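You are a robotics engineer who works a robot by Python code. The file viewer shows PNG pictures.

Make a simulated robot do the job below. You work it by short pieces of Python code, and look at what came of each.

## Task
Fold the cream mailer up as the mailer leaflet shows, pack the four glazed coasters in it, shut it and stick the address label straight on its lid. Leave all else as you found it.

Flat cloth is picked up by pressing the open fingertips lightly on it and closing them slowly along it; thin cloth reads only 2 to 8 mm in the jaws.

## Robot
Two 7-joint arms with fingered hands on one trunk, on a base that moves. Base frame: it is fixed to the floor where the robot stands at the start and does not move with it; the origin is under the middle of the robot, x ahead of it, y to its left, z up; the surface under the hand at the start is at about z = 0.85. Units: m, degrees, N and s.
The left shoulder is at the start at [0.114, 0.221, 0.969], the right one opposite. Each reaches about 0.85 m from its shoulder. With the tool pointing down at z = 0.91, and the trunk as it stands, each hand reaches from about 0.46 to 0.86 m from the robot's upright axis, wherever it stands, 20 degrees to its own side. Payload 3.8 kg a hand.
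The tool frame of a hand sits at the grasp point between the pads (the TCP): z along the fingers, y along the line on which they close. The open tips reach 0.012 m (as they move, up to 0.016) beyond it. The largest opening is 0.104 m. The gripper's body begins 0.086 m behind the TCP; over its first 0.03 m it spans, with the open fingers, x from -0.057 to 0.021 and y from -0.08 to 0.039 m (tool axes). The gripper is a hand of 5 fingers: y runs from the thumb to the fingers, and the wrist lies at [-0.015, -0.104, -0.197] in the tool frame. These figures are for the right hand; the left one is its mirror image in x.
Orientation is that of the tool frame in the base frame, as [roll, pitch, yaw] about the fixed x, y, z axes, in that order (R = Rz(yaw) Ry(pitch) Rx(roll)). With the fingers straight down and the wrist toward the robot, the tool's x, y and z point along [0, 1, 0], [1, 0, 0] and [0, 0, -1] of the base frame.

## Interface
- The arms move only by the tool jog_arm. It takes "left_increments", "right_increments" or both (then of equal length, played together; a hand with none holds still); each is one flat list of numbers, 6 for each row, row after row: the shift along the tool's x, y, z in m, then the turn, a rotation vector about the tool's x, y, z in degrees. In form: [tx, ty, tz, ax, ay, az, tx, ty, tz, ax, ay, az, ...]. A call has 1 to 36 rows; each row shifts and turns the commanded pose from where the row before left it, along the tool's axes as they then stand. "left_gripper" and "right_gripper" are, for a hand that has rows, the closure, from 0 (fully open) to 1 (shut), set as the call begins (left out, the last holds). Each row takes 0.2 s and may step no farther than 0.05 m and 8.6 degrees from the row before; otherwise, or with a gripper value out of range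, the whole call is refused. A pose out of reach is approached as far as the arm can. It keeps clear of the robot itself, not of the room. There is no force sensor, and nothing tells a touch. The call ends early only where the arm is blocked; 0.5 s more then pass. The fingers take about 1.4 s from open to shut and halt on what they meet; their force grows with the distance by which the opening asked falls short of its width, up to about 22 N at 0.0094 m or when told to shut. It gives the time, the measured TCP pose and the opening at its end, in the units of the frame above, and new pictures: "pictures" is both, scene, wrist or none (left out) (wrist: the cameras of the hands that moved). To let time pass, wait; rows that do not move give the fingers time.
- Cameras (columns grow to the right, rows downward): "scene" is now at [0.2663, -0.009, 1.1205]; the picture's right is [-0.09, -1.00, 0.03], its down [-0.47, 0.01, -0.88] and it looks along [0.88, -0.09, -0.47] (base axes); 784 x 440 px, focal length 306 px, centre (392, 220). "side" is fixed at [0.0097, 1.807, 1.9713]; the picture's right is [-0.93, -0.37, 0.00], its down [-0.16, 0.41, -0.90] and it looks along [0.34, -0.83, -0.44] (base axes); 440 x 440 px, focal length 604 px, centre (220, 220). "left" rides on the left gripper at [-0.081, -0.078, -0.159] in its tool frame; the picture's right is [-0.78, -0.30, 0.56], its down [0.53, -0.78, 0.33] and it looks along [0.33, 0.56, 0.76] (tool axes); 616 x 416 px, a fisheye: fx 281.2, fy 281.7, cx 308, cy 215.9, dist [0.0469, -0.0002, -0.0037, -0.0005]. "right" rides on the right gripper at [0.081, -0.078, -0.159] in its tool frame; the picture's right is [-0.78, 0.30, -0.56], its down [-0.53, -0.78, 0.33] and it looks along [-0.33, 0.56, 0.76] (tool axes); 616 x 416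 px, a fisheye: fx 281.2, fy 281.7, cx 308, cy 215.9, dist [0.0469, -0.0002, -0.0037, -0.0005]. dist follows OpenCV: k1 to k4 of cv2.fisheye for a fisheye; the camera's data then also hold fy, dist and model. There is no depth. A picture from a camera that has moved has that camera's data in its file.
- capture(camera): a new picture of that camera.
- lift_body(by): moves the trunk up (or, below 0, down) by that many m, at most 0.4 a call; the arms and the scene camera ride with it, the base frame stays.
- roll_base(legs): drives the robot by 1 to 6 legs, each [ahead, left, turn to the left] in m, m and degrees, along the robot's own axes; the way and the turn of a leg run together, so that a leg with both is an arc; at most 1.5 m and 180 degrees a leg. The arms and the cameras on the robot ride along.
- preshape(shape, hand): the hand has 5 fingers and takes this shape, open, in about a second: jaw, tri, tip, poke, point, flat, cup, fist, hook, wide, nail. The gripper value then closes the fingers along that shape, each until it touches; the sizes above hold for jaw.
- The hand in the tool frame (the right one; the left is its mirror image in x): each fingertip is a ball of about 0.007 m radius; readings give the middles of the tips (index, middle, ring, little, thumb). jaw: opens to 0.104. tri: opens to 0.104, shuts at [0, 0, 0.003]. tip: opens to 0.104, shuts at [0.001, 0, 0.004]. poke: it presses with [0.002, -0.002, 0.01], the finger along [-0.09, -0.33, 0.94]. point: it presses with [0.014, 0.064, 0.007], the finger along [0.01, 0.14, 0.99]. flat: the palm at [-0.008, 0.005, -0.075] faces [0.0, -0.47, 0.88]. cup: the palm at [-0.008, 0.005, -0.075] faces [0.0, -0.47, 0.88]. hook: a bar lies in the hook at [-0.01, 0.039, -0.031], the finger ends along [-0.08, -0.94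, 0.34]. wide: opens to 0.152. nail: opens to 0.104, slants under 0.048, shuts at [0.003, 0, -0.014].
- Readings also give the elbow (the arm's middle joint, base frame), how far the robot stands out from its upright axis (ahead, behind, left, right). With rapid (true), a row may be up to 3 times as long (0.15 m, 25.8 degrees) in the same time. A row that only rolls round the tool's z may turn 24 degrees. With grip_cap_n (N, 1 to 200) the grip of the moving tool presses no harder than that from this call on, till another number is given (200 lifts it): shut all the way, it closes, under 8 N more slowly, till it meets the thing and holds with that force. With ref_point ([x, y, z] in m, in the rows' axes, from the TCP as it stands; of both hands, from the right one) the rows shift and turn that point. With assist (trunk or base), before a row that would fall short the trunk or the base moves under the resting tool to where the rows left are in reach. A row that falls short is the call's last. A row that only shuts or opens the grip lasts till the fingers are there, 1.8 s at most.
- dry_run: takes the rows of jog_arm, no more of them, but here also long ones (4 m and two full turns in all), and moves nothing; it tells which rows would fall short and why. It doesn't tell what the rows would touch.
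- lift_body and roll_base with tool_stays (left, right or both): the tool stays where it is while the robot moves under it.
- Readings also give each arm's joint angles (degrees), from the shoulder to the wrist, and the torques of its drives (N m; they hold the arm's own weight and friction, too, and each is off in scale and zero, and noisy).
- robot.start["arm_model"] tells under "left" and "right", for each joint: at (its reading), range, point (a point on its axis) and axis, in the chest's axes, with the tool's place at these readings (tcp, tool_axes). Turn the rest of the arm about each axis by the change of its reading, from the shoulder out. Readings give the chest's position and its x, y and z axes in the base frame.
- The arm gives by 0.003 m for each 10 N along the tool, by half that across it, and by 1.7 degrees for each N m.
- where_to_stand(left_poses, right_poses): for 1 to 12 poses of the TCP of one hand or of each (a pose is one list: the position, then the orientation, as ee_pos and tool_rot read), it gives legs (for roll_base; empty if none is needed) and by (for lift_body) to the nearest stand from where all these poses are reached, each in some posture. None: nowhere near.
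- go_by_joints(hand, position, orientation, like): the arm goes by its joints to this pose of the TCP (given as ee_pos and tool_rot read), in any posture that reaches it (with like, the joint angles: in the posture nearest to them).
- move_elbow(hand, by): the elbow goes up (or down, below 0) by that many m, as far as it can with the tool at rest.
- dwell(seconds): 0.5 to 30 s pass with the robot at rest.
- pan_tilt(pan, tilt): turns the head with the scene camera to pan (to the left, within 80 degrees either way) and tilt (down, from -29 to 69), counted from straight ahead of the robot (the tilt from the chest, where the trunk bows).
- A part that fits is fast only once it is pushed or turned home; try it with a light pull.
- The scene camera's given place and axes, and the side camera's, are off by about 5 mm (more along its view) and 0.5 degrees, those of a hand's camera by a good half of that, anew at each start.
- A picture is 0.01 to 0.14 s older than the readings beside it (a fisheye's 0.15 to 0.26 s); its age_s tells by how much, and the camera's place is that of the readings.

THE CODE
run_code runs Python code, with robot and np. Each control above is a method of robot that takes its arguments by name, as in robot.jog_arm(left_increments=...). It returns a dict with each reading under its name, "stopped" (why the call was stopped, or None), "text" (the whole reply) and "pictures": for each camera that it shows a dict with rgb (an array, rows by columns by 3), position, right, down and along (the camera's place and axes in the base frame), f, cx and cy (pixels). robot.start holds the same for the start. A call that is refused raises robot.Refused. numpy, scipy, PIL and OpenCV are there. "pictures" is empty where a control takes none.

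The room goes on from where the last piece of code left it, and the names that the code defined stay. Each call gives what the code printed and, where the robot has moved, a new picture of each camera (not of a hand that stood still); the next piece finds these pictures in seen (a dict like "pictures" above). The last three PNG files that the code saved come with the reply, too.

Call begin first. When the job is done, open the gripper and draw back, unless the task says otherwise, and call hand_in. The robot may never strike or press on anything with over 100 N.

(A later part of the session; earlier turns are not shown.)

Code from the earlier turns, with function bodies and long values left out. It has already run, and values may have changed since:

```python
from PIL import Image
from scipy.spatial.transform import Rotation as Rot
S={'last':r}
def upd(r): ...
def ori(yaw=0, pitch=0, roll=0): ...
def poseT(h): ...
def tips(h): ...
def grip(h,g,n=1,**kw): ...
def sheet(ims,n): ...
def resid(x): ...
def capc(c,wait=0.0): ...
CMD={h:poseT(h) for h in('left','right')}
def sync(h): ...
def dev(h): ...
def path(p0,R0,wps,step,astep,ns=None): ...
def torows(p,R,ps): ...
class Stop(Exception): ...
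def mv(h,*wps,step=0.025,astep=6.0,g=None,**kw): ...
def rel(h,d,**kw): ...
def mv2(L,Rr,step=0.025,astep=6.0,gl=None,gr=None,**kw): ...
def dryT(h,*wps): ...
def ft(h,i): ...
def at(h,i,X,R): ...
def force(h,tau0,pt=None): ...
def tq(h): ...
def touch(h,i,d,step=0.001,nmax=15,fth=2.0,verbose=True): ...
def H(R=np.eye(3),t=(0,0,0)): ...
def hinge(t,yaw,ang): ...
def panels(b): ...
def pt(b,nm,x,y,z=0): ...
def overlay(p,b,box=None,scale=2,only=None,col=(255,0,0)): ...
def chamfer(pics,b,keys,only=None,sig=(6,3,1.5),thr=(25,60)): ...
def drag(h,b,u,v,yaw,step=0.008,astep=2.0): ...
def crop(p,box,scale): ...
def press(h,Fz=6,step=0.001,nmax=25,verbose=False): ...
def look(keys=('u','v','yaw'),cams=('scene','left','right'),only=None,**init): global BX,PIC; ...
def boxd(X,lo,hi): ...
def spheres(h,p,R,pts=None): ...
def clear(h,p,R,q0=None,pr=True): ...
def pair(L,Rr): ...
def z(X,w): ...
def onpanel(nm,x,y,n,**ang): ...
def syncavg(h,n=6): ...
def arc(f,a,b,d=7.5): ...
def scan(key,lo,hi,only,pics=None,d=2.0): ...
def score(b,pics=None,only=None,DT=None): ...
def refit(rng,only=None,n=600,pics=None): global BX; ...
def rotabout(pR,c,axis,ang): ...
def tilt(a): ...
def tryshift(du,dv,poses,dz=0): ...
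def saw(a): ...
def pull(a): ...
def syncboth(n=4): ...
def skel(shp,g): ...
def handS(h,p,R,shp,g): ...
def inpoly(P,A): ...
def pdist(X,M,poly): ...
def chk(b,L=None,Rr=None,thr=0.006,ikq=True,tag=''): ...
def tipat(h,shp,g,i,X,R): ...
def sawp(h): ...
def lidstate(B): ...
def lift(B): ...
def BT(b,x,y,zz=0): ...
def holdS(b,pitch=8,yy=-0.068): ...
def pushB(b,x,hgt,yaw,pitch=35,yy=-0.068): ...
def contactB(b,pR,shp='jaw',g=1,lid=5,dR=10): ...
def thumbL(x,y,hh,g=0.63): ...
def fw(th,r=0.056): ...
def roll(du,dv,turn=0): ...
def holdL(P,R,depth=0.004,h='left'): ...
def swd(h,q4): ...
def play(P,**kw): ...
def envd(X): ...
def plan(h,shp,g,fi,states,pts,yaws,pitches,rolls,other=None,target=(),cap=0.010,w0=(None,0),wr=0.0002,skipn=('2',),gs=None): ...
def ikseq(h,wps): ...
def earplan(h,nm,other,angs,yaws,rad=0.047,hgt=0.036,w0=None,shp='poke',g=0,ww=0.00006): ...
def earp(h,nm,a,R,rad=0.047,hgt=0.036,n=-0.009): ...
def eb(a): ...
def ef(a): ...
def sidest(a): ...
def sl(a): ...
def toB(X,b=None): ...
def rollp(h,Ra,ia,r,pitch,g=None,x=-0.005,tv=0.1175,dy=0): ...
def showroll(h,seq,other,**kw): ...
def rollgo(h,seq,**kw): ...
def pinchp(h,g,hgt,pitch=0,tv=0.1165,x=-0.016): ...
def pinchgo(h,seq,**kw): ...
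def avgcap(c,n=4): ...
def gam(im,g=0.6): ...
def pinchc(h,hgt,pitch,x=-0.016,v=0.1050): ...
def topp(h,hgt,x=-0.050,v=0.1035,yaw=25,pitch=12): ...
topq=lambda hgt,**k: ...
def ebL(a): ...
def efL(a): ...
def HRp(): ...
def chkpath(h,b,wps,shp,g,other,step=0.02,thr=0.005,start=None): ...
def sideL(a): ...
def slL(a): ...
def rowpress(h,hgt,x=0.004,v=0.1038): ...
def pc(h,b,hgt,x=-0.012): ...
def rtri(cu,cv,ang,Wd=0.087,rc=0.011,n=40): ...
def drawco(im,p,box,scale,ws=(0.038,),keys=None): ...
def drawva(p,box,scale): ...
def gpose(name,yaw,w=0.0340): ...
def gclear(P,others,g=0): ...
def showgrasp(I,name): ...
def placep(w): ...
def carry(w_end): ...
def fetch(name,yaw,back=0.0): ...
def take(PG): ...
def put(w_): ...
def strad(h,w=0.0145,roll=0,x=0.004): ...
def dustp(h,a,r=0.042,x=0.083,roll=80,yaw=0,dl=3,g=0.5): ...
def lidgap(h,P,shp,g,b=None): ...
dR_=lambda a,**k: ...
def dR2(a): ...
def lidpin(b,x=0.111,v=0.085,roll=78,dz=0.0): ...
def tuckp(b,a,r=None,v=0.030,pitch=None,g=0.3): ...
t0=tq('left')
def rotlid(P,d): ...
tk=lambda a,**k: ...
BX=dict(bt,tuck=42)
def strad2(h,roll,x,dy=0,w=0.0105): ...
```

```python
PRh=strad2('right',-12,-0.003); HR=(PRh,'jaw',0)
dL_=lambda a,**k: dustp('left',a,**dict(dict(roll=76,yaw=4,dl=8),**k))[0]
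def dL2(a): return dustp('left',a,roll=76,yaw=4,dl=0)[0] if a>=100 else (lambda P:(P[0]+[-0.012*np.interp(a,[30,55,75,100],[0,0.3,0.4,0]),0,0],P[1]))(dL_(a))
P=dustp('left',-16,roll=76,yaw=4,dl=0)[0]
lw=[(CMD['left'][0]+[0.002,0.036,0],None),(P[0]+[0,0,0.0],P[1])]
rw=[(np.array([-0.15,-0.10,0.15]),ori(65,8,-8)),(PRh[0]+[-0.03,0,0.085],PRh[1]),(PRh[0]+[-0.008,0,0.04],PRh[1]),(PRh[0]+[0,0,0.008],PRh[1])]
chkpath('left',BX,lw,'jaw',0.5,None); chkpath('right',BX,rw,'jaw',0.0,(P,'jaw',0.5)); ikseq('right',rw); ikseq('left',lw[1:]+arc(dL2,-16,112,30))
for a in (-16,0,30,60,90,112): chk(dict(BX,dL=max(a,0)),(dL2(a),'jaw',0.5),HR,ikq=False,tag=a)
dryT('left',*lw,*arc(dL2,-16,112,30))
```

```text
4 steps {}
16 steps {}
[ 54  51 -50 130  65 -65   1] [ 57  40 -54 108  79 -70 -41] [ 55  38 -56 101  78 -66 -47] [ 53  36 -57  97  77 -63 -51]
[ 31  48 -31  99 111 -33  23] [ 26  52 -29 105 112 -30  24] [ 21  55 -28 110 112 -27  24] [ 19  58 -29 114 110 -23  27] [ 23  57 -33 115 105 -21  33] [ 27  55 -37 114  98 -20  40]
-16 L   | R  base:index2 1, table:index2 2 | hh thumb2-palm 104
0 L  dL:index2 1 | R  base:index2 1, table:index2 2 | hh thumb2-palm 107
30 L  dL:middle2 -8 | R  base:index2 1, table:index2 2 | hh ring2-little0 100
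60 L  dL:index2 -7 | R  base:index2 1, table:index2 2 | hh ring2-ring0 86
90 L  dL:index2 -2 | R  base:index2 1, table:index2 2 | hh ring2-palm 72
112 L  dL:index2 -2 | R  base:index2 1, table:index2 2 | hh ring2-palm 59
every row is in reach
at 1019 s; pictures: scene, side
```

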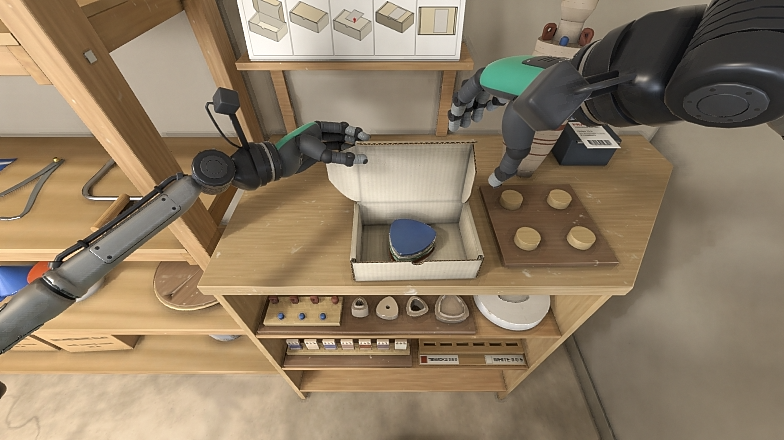

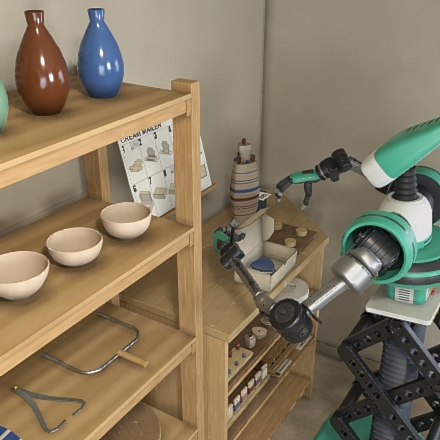

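```python
mv('left',*lw,g=0.5,step=0.012)
mv('right',*rw[:2],g=0.0); syncavg('right',4); mv('right',rw[1],*rw[2:],step=0.012); tR=tq('right'); print(np.round(toB(tips('right')),4))
mv('right',(PRh[0]+[0,0,-0.0095],PRh[1]),step=0.003); print(force('right',tR),np.round(toB(tips('right'))[[0,4]],4))
mv('left',*arc(dL2,-16,104,6))
B1=dict(BX); BX.update(dL=108); look(None); refit(dict(dL=12,lid=4,B=2,u=0.002,v=0.002,yaw=1),n=400)
sheet([overlay(PIC['scene'],BX,(260,90,560,300),2.5),overlay(PIC['right'],BX,(200,0,616,290),1.81)],2).save('a.png')
```

```text
l [-0.0204  0.0448  0.16  ] dev [-1.7 -0.5  2. ] [ 0.3 -0.2 -0.2] w 0.0507 q [ 31  49 -32  99 111 -32  24]
r [-0.1067 -0.0925  0.0963] dev [-1.6  0.8 -2.3] [-0.2 -0.1 -0.2] w 0.0977 q [ 59  41 -57 108  80 -67 -40]
sync right [ 1.  -0.7 -0.5] [1.2 0.8 0.6]
r [-0.0749 -0.0928  0.0234] dev [0.2 0.4 1.8] [-0.2 -0.  -0.2] w 0.0977 q [ 56  37 -61  97  79 -61 -50]
[[-0.0057  0.0591  0.0197]
 [ 0.0119  0.0614  0.0222]
 [ 0.0277  0.0606  0.0297]
 [ 0.0375  0.0578  0.0509]
 [-0.     -0.0571  0.0205]]
r [-0.0747 -0.0933  0.011 ] dev [ 0.5 -0.   6.9] [ 0.4 -0.4 -0.1] w 0.098 q [ 54  37 -61  96  78 -59 -51]
[-0.8 -1.7 12.9] [[-0.0046  0.0591  0.0078]
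 [ 0.0006 -0.0589  0.0085]]
l [-0.0834  0.0047  0.1625] dev [-2.3  0.3  2. ] [ 0.2 -0.3 -0. ] w 0.0519 q [ 28  57 -38 115 101 -19  37]
{'dL': 108.7362, 'lid': 4.0302, 'B': 86.5333, 'u': -0.0752, 'v': -0.095, 'yaw': 1.7011} score 0.49
at 1037 s; pictures: scene, right, left, side, a.png
```

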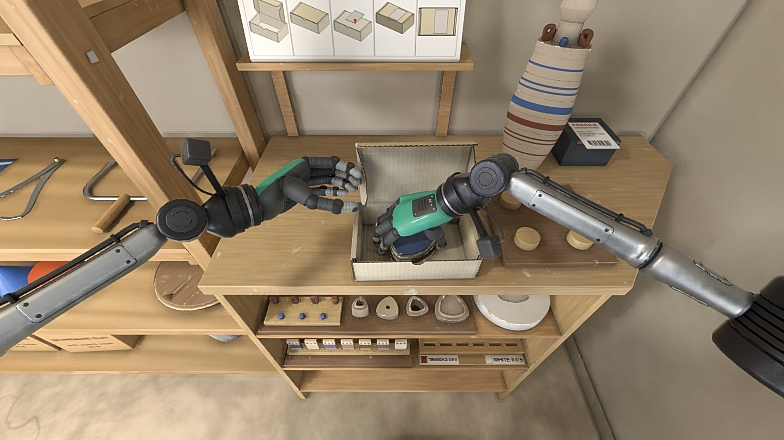

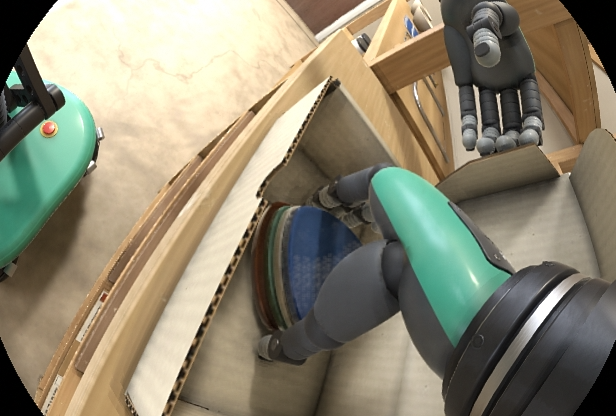

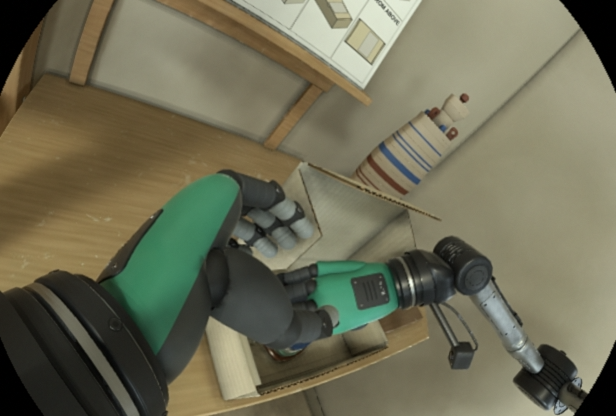

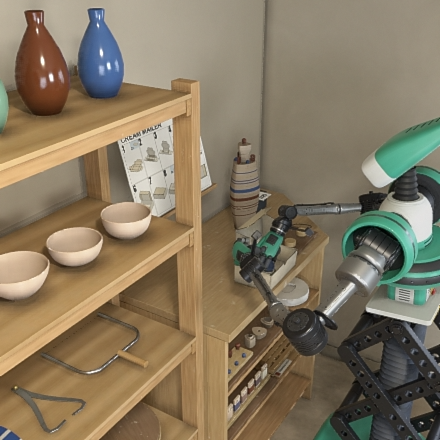

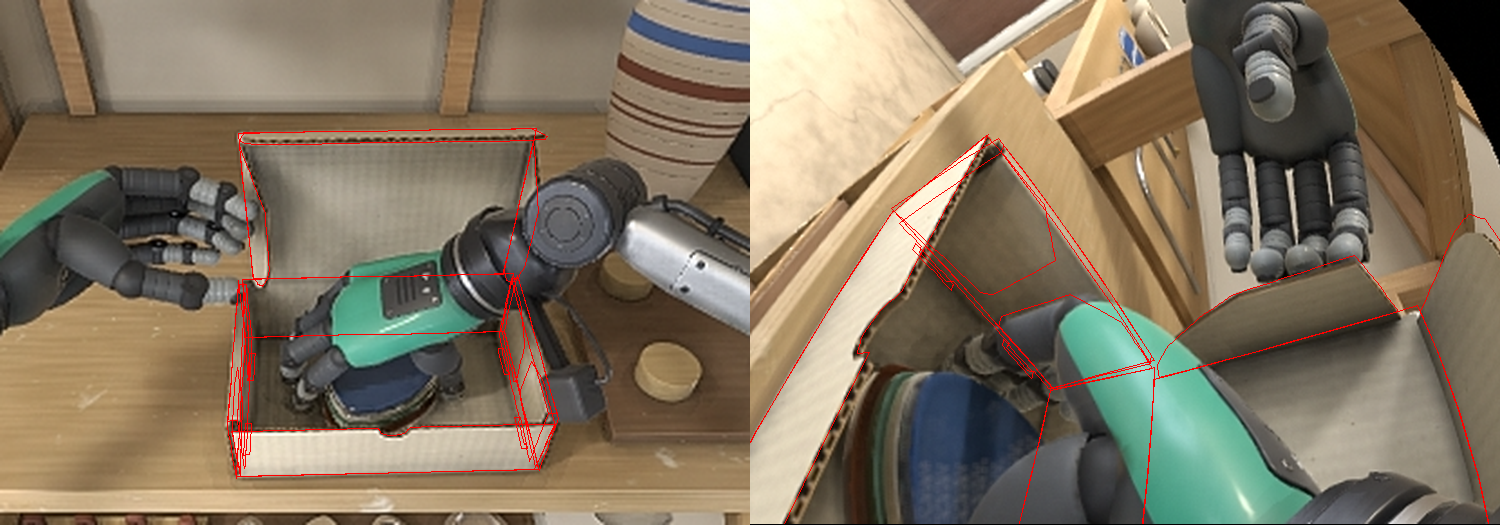

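```python
B2=dict(BX); BX=B1; mv('left',*arc(dL2,104,115,4)); BX=B2; upd(robot.dwell(seconds=0.5))
rel('left',[-0.003,0.07,0],step=0.012)
mv('right',(PRh[0]+[0,0,0.008],PRh[1]),step=0.005); mv('right',rw[2],rw[1],step=0.012); mv('right',(np.array([-0.16,-0.15,0.14]),ori(55,10,-5)))
BX.update(dL=87,lid=0.5,B=87.5); look(None); refit(dict(dL=8,dR=5,lid=3,B=2,tuck=4,u=0.002,v=0.002,yaw=1,F=2),n=500)
sheet([overlay(PIC['scene'],BX,(260,90,560,300),2.5),overlay(PIC['right'],BX,(200,0,616,290),1.81)],2).save('a.png')
```

```text
l [-0.0828 -0.003   0.163 ] dev [-3.   0.7  2.6] [ 0.2 -0.2  0. ] w 0.0521 q [ 30  57 -40 115  98 -18  40]
l [-0.0839  0.0656  0.1606] dev [-1.1 -0.7  0.2] [ 0.1 -0.2 -0.1] w 0.0521 q [ 16  60 -24 112 119 -27  19]
r [-0.0763 -0.0941  0.023 ] dev [-1.2 -0.8  1.4] [-0.2  0.1  0. ] w 0.1008 q [ 56  37 -61  97  79 -61 -50]
r [-0.1044 -0.093   0.1002] dev [0.7 0.3 1.6] [-0.2  0.1  0. ] w 0.1026 q [ 60  41 -57 108  80 -68 -40]
r [-0.161  -0.1488  0.1421] dev [-1.   1.2  2.1] [ 0.1 -0.1  0.3] w 0.1026 q [ 49  65 -48 136  65 -56   9]
{'dL': 87.564, 'dR': 98.4228, 'lid': -2.4903, 'B': 89.8709, 'tuck': 66.0007, 'u': -0.0749, 'v': -0.0953, 'yaw': 1.7113, 'F': 83.8962} score 0.58
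at 1049 s; pictures: scene, right, left, side, a.png
```

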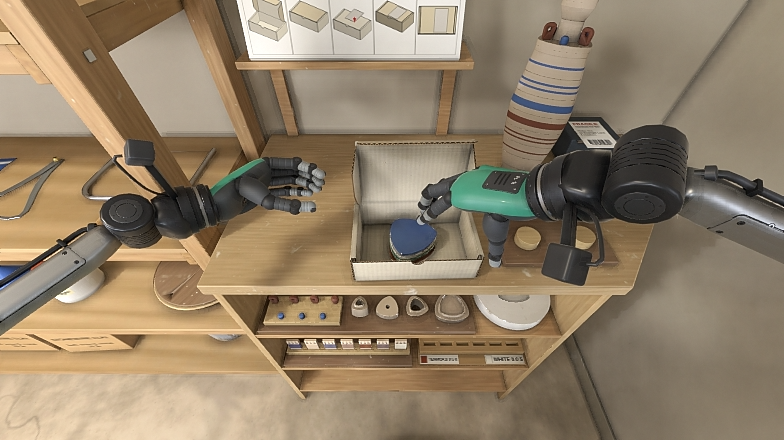

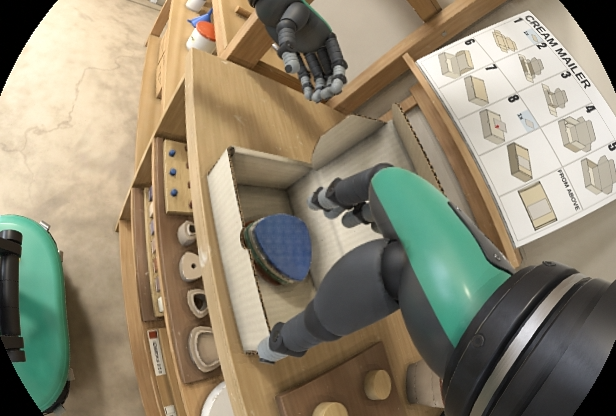

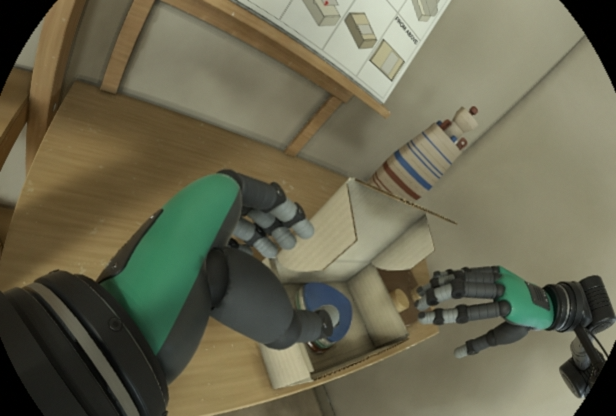

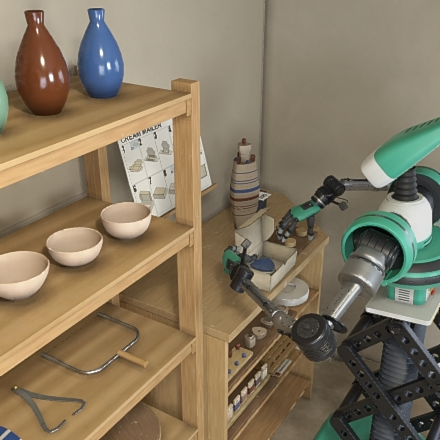

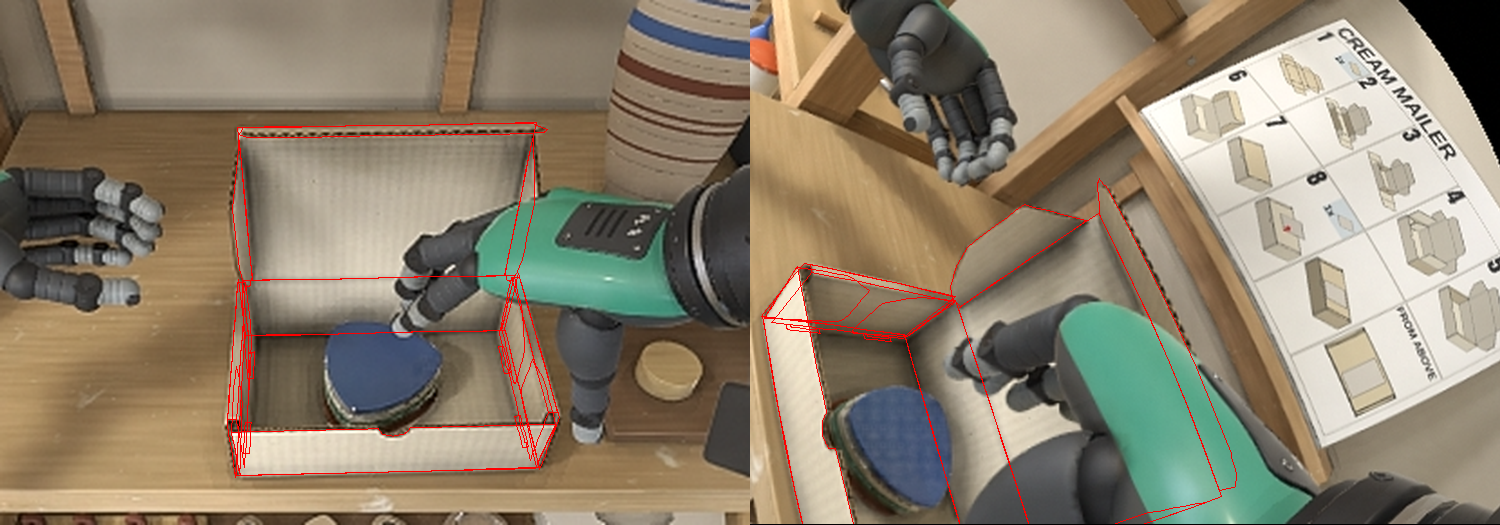

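```python
BX.update(dR=97,B=88.5,lid=-1,tuck=65,F=84.5)
def wallhold(hgt,x=0.006,v=0.1068,pitch=15):
    return tipat('left','jaw',0.1,1,BT(BX,x,v,hgt),ori(BX['yaw']-90,pitch))
def lst(phi,th=None,B=89.5): return dict(BX,B=B,lid=180-B-phi,tuck=BX['tuck'] if th is None else th)
VL=0.028
def lidf(phi,x=None,pitch=None,g=0.15):
    x=np.interp(phi,[30,60],[0.097,0.114]) if x is None else x
    pitch=np.interp(phi,[30,88],[6,16]) if pitch is None else pitch
    return tipat('right','jaw',g,1,pt(lst(phi),'lid',x,VL,-0.009),ori(BX['yaw']+3,pitch))
def lidtuck(phi,th,x=0.097,r=0.036):
    b=lst(phi,th); A=toB(pt(b,'lid',x,VL,-0.009)); Bt=toB(pt(b,'tuck',r,VL,-0.009)); d=A-Bt; dist=np.hypot(d[0],d[2])
    gs=np.linspace(0,1,201); g=float(gs[np.argmin([abs(skel('jaw',k)[1][2][1]-skel('jaw',k)[4][2][1]-dist) for k in gs])])
    K=skel('jaw',g); off=np.degrees(np.arctan2(K[1][2][2]-K[4][2][2],dist)); pitch=np.degrees(np.arctan2(d[2],d[0]))+off
    return tipat('right','jaw',g,1,pt(b,'lid',x,VL,-0.009),ori(BX['yaw']+3,pitch)),g,pitch
HL=(wallhold(0.074),'jaw',0.1)
for phi in (97,88,75,60,45,30): chk(lst(min(phi,88)),HL,(lidf(phi),'jaw',0.15),tag=phi)
for phi,th in [(29,65),(29,85),(29,101),(24,101),(20,101)]:
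    P,g,pi=lidtuck(phi,th); print(phi,th,round(g,2),round(pi)); chk(lst(phi,th),HL,(P,'jaw',g),tag='   ')
lw=[(np.array([-0.08,0.09,0.125]),ori(-50,12,-35)),wallhold(0.10,v=0.125),wallhold(0.082)]
chkpath('left',BX,lw,'jaw',0.1,None); ikseq('left',lw)
rw=[(np.array([-0.14,-0.12,0.24]),ori(20,15)),(lidf(97)[0]+[0.0,0,0.07],lidf(97)[1]),lidf(97)]
chkpath('right',BX,rw,'jaw',0.15,HL); ikseq('right',rw+arc(lidf,97,29,20)+[lidtuck(29,101)[0],lidtuck(20,101)[0]])
```

```text
97 L q[ 46  45 -41  92 102 -72 -63] dL:ring1 3, L:middle2 1, sL:middle2 1, iL:middle2 2 | R q[ 61  24 -59 113  16 -91  59]  | hh middle0-thumb2 70
88 L q[ 46  45 -41  92 102 -72 -63] dL:ring1 3, L:middle2 1, sL:middle2 1, iL:middle2 2 | R q[ 60  24 -59 117  16 -93  60] lid:index1 -7, tuck:index1 -7 | hh middle0-thumb2 75
75 L q[ 46  45 -41  92 102 -72 -63] dL:ring2 1, L:middle2 1, sL:middle2 1, iL:middle2 2 | R q[ 60  25 -60 121  18 -98  62] lid:index1 -2, tuck:index1 -2 | hh ring0-index2 81
60 L q[ 46  45 -41  92 102 -72 -63] dL:middle2 -0, L:middle2 1, sL:middle2 1, iL:middle2 2 | R q[  59   26  -60  125   20 -101   64] lid:index2 1, tuck:index1 4 | hh middle0-index2 70
45 L q[ 46  45 -41  92 102 -72 -63] dL:index2 -1, L:middle2 1, sL:middle2 1, iL:middle2 2 | R q[  57   26  -61  127   19 -103   65] lid:middle2 1 | hh middle0-index2 58
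30 L q[ 46  45 -41  92 102 -72 -63] lid:ring1 3, dL:index2 0, L:middle2 1, sL:middle2 1, iL:middle2 2 | R q[  54   26  -62  127   19 -102   66] lid:middle2 1 | hh middle0-index2 54
29 65 0.48 5
    L q[ 46  45 -41  92 102 -72 -63] lid:ring2 3, dL:index2 0, L:middle2 1, sL:middle2 1, iL:middle2 2 | R q[  56   26  -62  123   22 -101   65] lid:middle2 1, tuck:thumb2 1 | hh middle0-index1 52
29 85 0.53 15
    L q[ 46  45 -41  92 102 -72 -63] lid:ring2 3, dL:index2 0, L:middle2 1, sL:middle2 1, iL:middle2 2 | R q[ 48  27 -62 127   6 -96  64] lid:middle2 1, tuck:thumb2 1 | hh middle0-index1 53
29 101 0.58 23
    L q[ 46  45 -41  92 102 -72 -63] lid:ring2 3, dL:index2 0, L:middle2 1, sL:middle2 1, iL:middle2 2 | R q[ 42  27 -63 129  -8 -91  63] lid:middle2 1, tuck:thumb2 1 | hh middle0-index1 53
24 101 0.58 28
    L q[ 46  45 -41  92 102 -72 -63] lid:ring2 2, dL:index2 0, L:middle2 1, sL:middle2 1, iL:middle2 2 | R q[ 37  28 -64 130 -17 -87  64] lid:middle2 1, tuck:thumb2 1 | hh middle0-index1 53
20 101 0.58 32
    L q[ 46  45 -41  92 102 -72 -63] lid:ring2 2, dL:index2 1, L:middle2 1, sL:middle2 1, iL:middle2 2 | R q[ 33  29 -66 130 -25 -84  66] F:thumb2 3, lid:middle2 1, tuck:thumb2 1 | hh middle1-index2 54
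14 steps {'shelf': (-3, 'wrist', 5), 'dL': (3, 'ring1', 13)}
[ 45  49 -35  89 110 -72 -23] [ 46  46 -37  93 103 -76 -62] [ 45  44 -39  92 101 -74 -62]
17 steps {'lid': (-2, 'index1', 16), 'tuck': (-2, 'index1', 16)}
[ 64  46 -48 139  44 -90  53] [ 73  24 -60 113  27 -95  61] [ 67  27 -65 113  20 -89  64] [ 66  28 -65 119  21 -94  66] [ 65  28 -65 124  23 -99  68] [  62   28  -66  127   24 -101   70] [  60   29  -67  127   23 -100   71] [ 58  33 -77 129   1 -92  77] [ 55  34 -84 130 -15 -90  82]
at 1049 s; pictures: none, as the robot has not moved
```

```python
print([j['range'] for j in robot.start['arm_model']['right']['joints']] if 'joints' in robot.start['arm_model']['right'] else robot.start['arm_model']['right'].keys())
def lidf(phi,x=None,pitch=None,g=0.15):
    x=np.interp(phi,[30,60,88],[0.097,0.114,0.121]) if x is None else x
    pitch=np.interp(phi,[30,70,88],[8,14,10]) if pitch is None else pitch
    return tipat('right','jaw',g,1,pt(lst(phi),'lid',x,VL,-0.009),ori(BX['yaw']+3,pitch))
lw=[(np.array([-0.085,0.075,0.14]),ori(-35,0,-30)),wallhold(0.10,v=0.122),wallhold(0.082)]
chkpath('left',BX,lw,'jaw',0.1,None); dryT('left',*lw)
rw=[(np.array([-0.14,-0.12,0.24]),ori(20,15)),(lidf(94)[0]+[0.0,0,0.065],lidf(94)[1]),lidf(94)]
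chkpath('right',BX,rw,'jaw',0.15,HL); dryT('right',*rw,*arc(lidf,94,29,20),lidtuck(29,101)[0],lidtuck(20,101)[0])
for phi in (88,75): chk(lst(phi),HL,(lidf(phi),'jaw',0.15),tag=phi,ikq=False)
```

```text
dict_keys(['at', 'range', 'point', 'axis', 'slides', 'tcp', 'tool_axes'])
14 steps {'dL': (3, 'ring1', 13)}
every row is in reach
16 steps {'lid': (-2, 'index1', 15), 'tuck': (-2, 'index1', 15)}
every row is in reach
88 L  dL:ring1 3, L:middle2 1, sL:middle2 1, iL:middle2 2 | R  lid:index1 -3, tuck:index1 -3 | hh middle0-thumb2 84
75 L  dL:ring2 1, L:middle2 1, sL:middle2 1, iL:middle2 2 | R  lid:index1 -1, tuck:index1 -1 | hh ring0-index2 83
at 1049 s; pictures: scene, side
```

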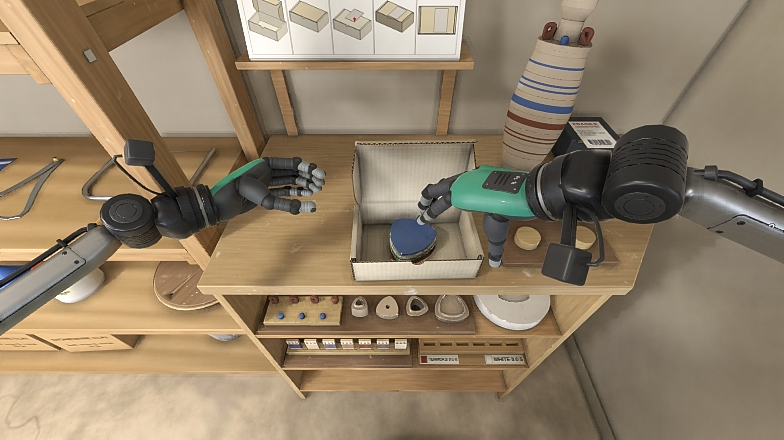

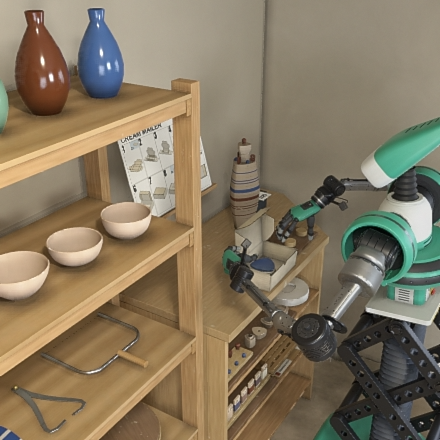

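```python
print(robot.start['arm_model']['right']['range'])
mv('left',*lw[:2],g=0.1); syncavg('left',4); mv('left',wallhold(0.080),step=0.008); t0=tq('left'); print(np.round(toB(tips('left'))[:3],4).tolist())
mv('left',wallhold(0.0645),step=0.003); print(force('left',t0),np.round(toB(tips('left'))[:3],4).tolist())
mv('right',*rw[:2],g=0.15); mv('right',lidf(97),step=0.015)
mv('right',*arc(lidf,97,55,3.5))
B1=dict(BX); BX=lst(56); look(None); refit(dict(lid=6,B=1.5,tuck=4,dL=4,dR=4,u=0.002,v=0.002,yaw=1),n=400); print('phi',180-BX['B']-BX['lid'])
sheet([overlay(PIC['right'],BX,(100,96,500,416),1.9),overlay(PIC['left'],BX,(100,40,500,360),1.9)],2).save('a.png')
```

```text
[[-66.0, 170.0], [-23.0, 147.0], [-147.0, 147.0], [2.0, 144.0], [-164.0, 164.0], [-115.0, 115.0], [-172.0, 172.0]]
l [-0.085   0.0789  0.09  ] dev [ 0.1 -0.6  0.2] [-0.3 -0.4 -0.3] w 0.0931 q [ 46  47 -38  93 104 -75 -62]
sync left [-0.3  0.8  0.3] [0.6 0.6 0.6]
l [-0.0857  0.0659  0.0697] dev [-1.   1.6 -0.1] [0.1 0.3 0.2] w 0.0931 q [ 46  45 -40  92 102 -73 -62]
[[-0.0117, 0.1092, 0.0788], [0.0056, 0.1095, 0.0792], [0.0224, 0.1097, 0.0837]]
l [-0.084   0.065   0.0612] dev [0.6 0.8 6.9] [-1.2 -0.3  0.3] w 0.094 q [ 44  44 -40  92 102 -72 -64]
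[ 1.2  2.1 11.4] [[-0.01, 0.1081, 0.073], [0.0071, 0.1072, 0.0736], [0.024, 0.1092, 0.0766]]
r [-0.0426 -0.0573  0.243 ] dev [ 0.   0.8 -1.4] [-0.5  0.1  0.2] w 0.0875 q [ 76  22 -58 109  34 -99  59]
r [-0.0365 -0.0546  0.1776] dev [-0.1  3.2 -0.7] [-0.3  0.1  0.2] w 0.0875 q [ 70  24 -62 109  28 -93  61]
r [-0.1169 -0.0583  0.1552] dev [-0.7  1.9  1.2] [-0.2 -0.3 -0.1] w 0.0869 q [  64   28  -66  126   22 -100   70]
{'lid': 34.2395, 'B': 89.3527, 'tuck': 64.2842, 'dL': 93.1993, 'dR': 95.5632, 'u': -0.0763, 'v': -0.096, 'yaw': 1.6541} score 0.55
phi 56.4078
at 1067 s; pictures: scene, right, left, side, a.png
```

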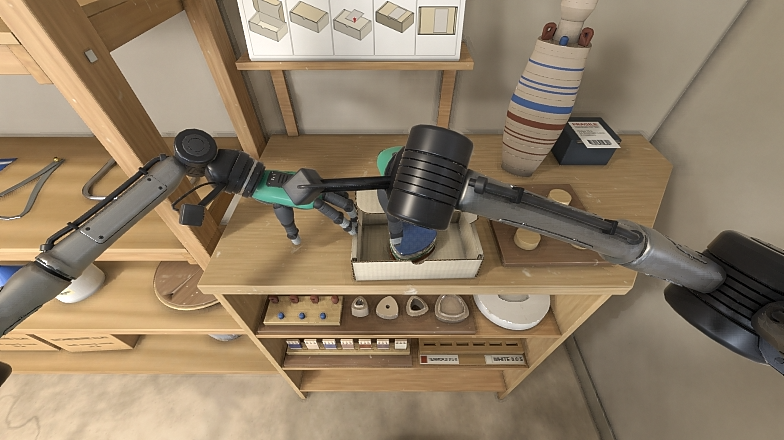

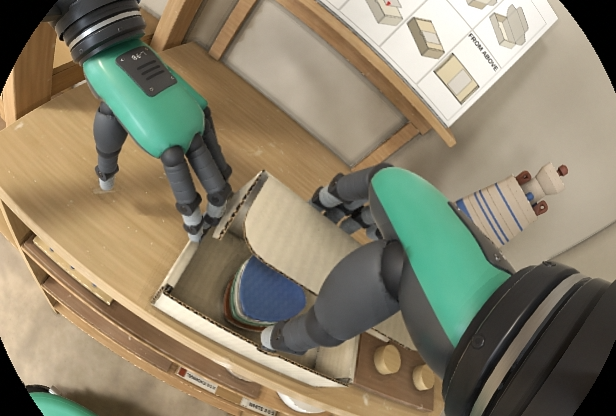

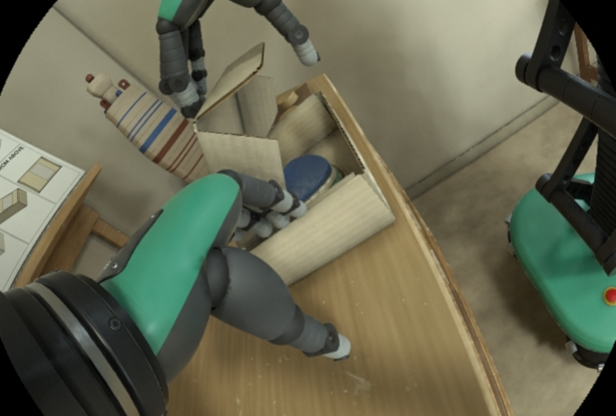

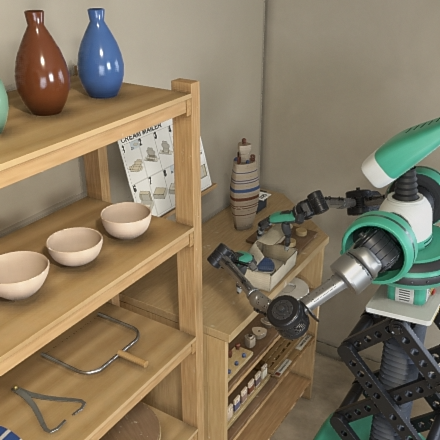

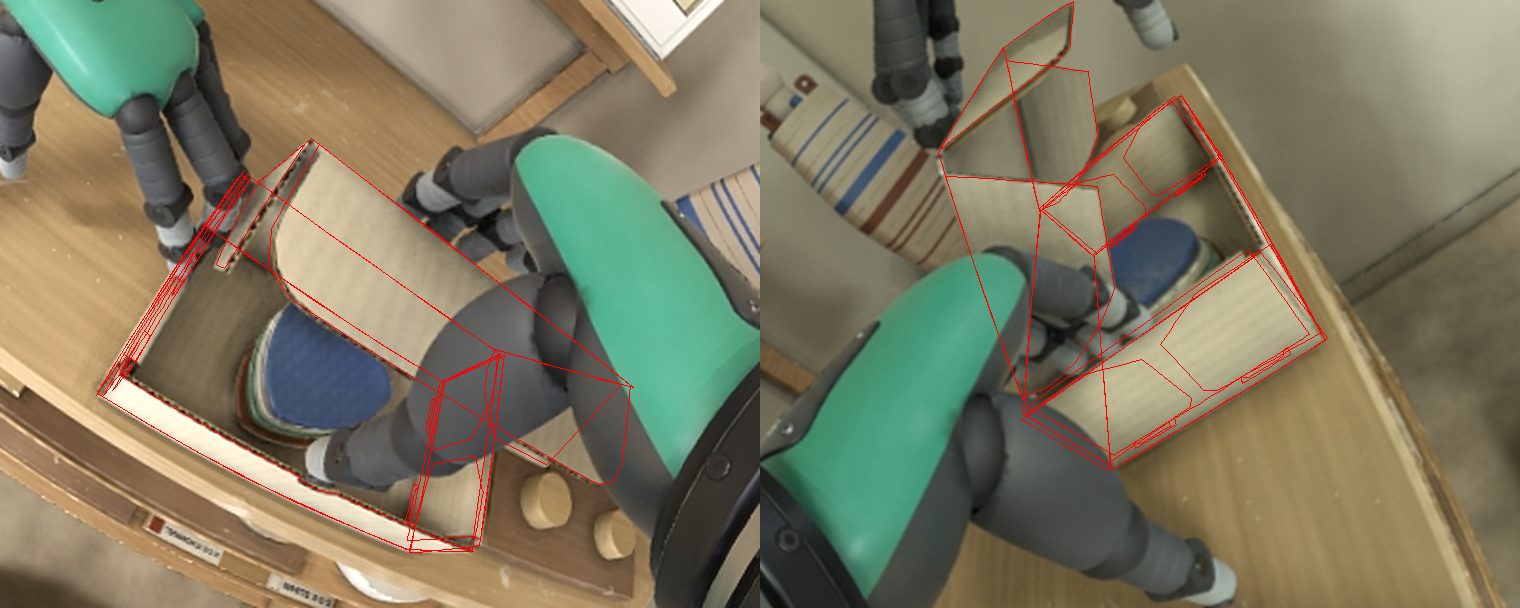

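```python
BX=dict(B1,u=-0.0757,v=-0.0957,dL=92,dR=96,tuck=64.5)
CMD['right']=(CMD['right'][0]+[0,0.0015,0],CMD['right'][1])
mv('left',(CMD['left'][0]+[0,0,-0.002],None))
mv('right',*arc(lidf,55,30,3.5))
P,g,pi=lidtuck(30,65); mv('right',P,g=g-0.06,step=0.005); grip('right',g,n=1)
B1=dict(BX); BX=lst(31); look(None); refit(dict(lid=4,B=1.5,tuck=5,dL=3,dR=3,u=0.002,v=0.002,yaw=1,F=2),n=400); print('phi',180-BX['B']-BX['lid']); print(np.round(toB(tips('right'))[[1,4]],4))
sheet([overlay(PIC['right'],BX,(100,96,500,416),1.9),overlay(PIC['left'],BX,(160,40,460,280),2.53)],2).save('a.png')
```

```text
l [-0.0848  0.0645  0.0605] dev [-0.1  0.2  8.2] [-1.3 -0.4  0.2] w 0.094 q [ 44  44 -39  92 102 -72 -64]
r [-0.1394 -0.061   0.1196] dev [1.1 0.4 2.2] [-0.3 -0.4  0.2] w 0.0859 q [ 61  30 -69 128  21 -99  72]
r [-0.1225 -0.0586  0.1221] dev [0.9 1.3 0.4] [-0.   0.   0.1] w 0.0638 q [ 62  28 -66 122  28 -99  69]
{'lid': 61.2521, 'B': 87.5624, 'tuck': 65.4679, 'dL': 86.9814, 'dR': 79.9745, 'u': -0.0749, 'v': -0.0952, 'yaw': 1.8525, 'F': 84.3067} score 0.47
phi 31.185500000000005
[[-0.0113  0.0297  0.1209]
 [-0.0761  0.0367  0.1173]]
at 1072 s; pictures: scene, right, side, a.png
```

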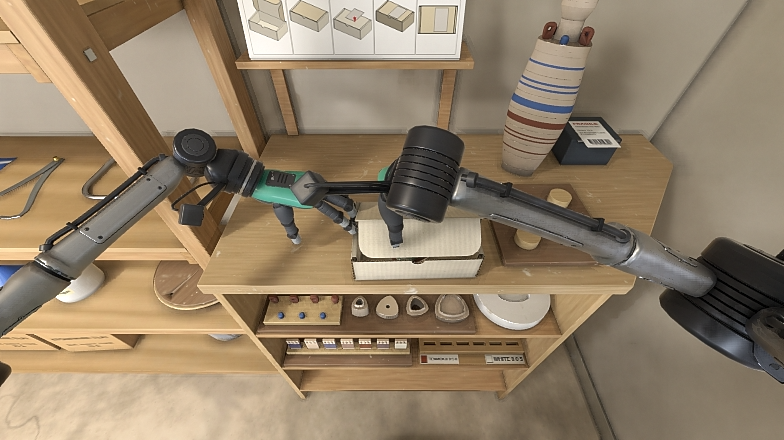

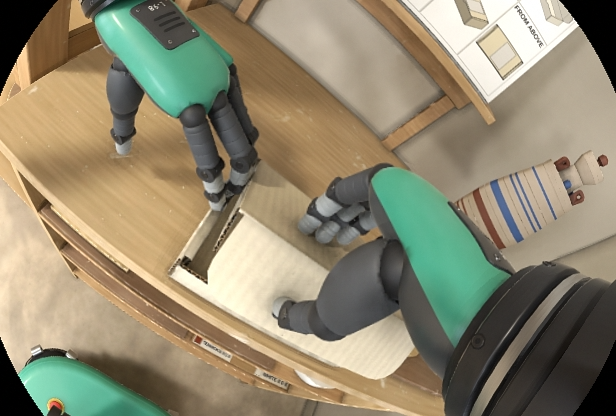

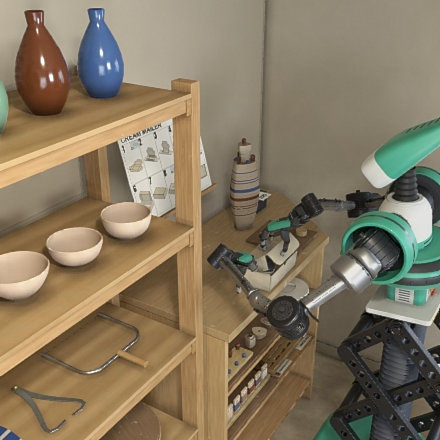

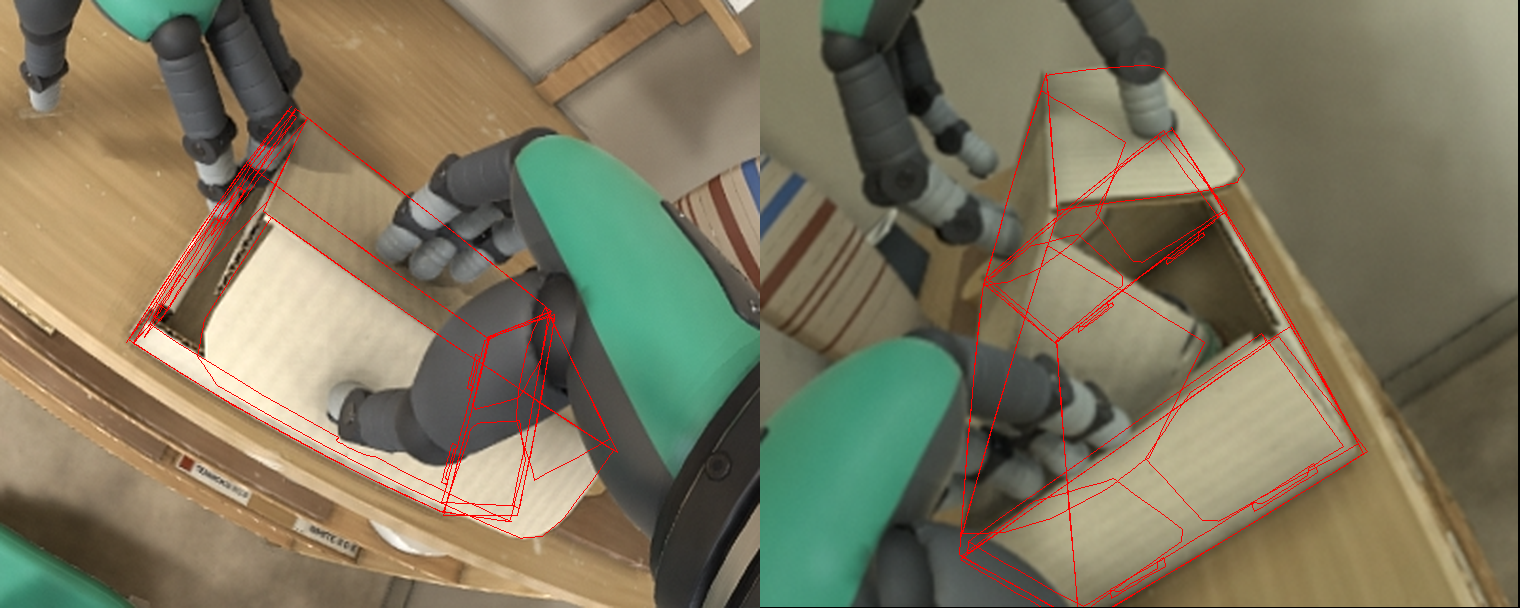

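```python
BX=dict(B1,dL=96,dR=96,u=-0.0753,v=-0.0954,yaw=1.75)
def lst(phi,th=None,B=88.5): return dict(BX,B=B,lid=180-B-phi,tuck=BX['tuck'] if th is None else th)
def ltgo(seq,**k):
    for phi,th in seq:
        P,g,pi=lidtuck(phi,th,**k); mv('right',P,g=g,step=0.004,astep=2.5,quiet=True); print(phi,th,round(g,2),S['right_width'],dev('right')[0],np.round(toB(tips('right'))[[1,4]],4).tolist())
def lidlook(phi,th):
    global BX
    keep=dict(BX); BX=lst(phi,th); look(None); refit(dict(lid=4,B=1.5,tuck=10,u=0.002,v=0.002,yaw=1,F=2),n=400,only=['tuck','lid','F','L','sL','base','B'])
    b=dict(BX); tip=toB(pt(b,'tuck',0.057,0,-0.0015)); wl=toB(pt(b,'F',0.063,0.05,0.0015)); hg=toB(pt(b,'lid',0,0,0))
    print('phi',round(180-b['B']-b['lid'],1),'tip',np.round(tip,4),'wall inner top',np.round(wl,4),'radii',round(np.hypot(*(tip-hg)[[0,2]]),4),round(np.hypot(*(wl-hg)[[0,2]]),4))
    sheet([overlay(PIC['right'],b,(130,150,430,390),2.53,only=['tuck','F','lid']),overlay(PIC['left'],b,(240,50,410,186),4.47,only=['tuck','F','lid'])],2).save('a.png')
    BX=keep; return b
ltgo([(30,75),(30,85),(30,95),(29.5,103),(29,108)])
b=lidlook(29,98)
```

```text
30 75 0.51 0.0503 [-2.1  0.8  3.2] [[-0.0128, 0.029, 0.1229], [-0.0769, 0.036, 0.1141]]
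30 85 0.53 0.0496 [-2.4  1.3  2.4] [[-0.0126, 0.0292, 0.1223], [-0.0768, 0.0372, 0.1079]]
30 95 0.56 0.0458 [-1.5  0.4  2.2] [[-0.0119, 0.0287, 0.1225], [-0.0718, 0.0363, 0.1028]]
29.5 103 0.59 0.0424 [-2.9  0.3  1.6] [[-0.0144, 0.028, 0.1204], [-0.0685, 0.0362, 0.0984]]
29 108 0.61 0.0413 [-3.  -0.   3.6] [[-0.0145, 0.0285, 0.1218], [-0.0669, 0.036, 0.0973]]
{'lid': 61.884, 'B': 89.2833, 'tuck': 98.8402, 'u': -0.0748, 'v': -0.0962, 'yaw': 1.6371, 'F': 85.1328} score 0.66
phi 28.8 tip [-0.0683 -0.      0.0749] wall inner top [-0.0709 -0.05    0.0644] radii 0.1365 0.1386
at 1078 s; pictures: scene, right, side, a.png
```

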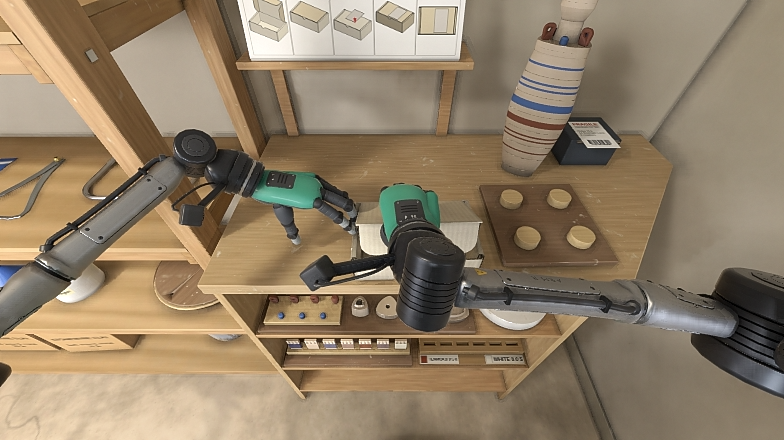

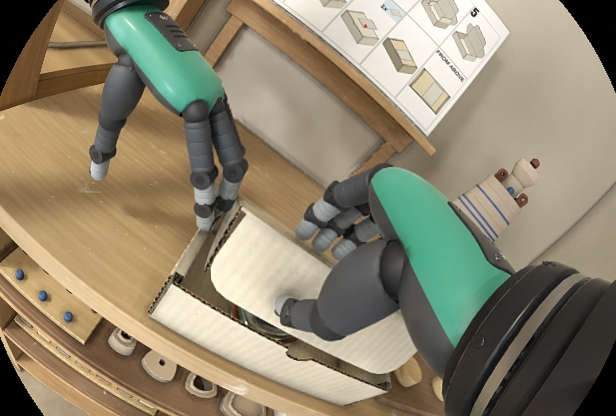

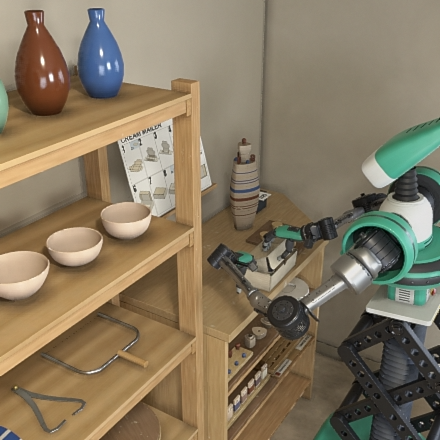

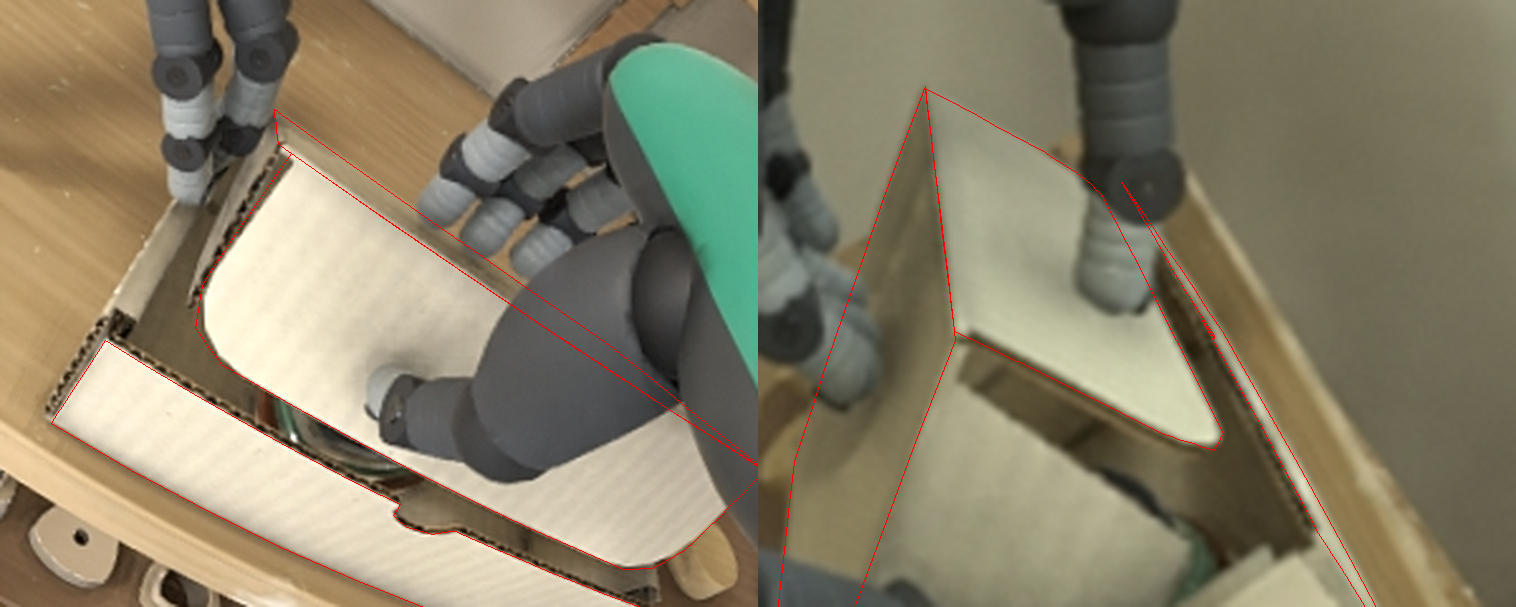

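```python
import inspect
b=lidlook(28.8,98.8)
print(b)
Image.fromarray(PIC['scene']['rgb']).save('b.png')
sheet([Image.fromarray(PIC['left']['rgb']),Image.fromarray(PIC['right']['rgb'])],2).save('c.png')
print(toB(tips('right')))
```

```text
{'lid': 62.0825, 'B': 89.1137, 'tuck': 99.8556, 'u': -0.075, 'v': -0.0962, 'yaw': 1.6199, 'F': 85.1883} score 0.67
phi 28.8 tip [-0.0672  0.      0.0744] wall inner top [-0.0708 -0.05    0.0644] radii 0.1355 0.1388
{'u': -0.075, 'v': -0.0962, 'yaw': 1.6199, 'F': 85.1883, 'B': 89.1137, 'eFL': 89.2367, 'eFR': 90.2366, 'eBL': 93.7352, 'eBR': 91.3906, 'L': 90, 'R': 90, 'iL': 180, 'iR': 180, 'lid': 62.0825, 'dL': 96, 'dR': 96, 'tuck': 99.8556, 'w': 0.0015, 'rx': 0, 'ry': 0}
[[-0.0150306   0.04476282  0.1213849 ]
 [-0.01451584  0.02806418  0.12043063]
 [-0.01449479  0.0106435   0.12301118]
 [-0.01783112 -0.00413825  0.13672609]
 [-0.06473338  0.035875    0.09663211]]
at 1079 s; pictures: scene, side, a.png, b.png, c.png
```

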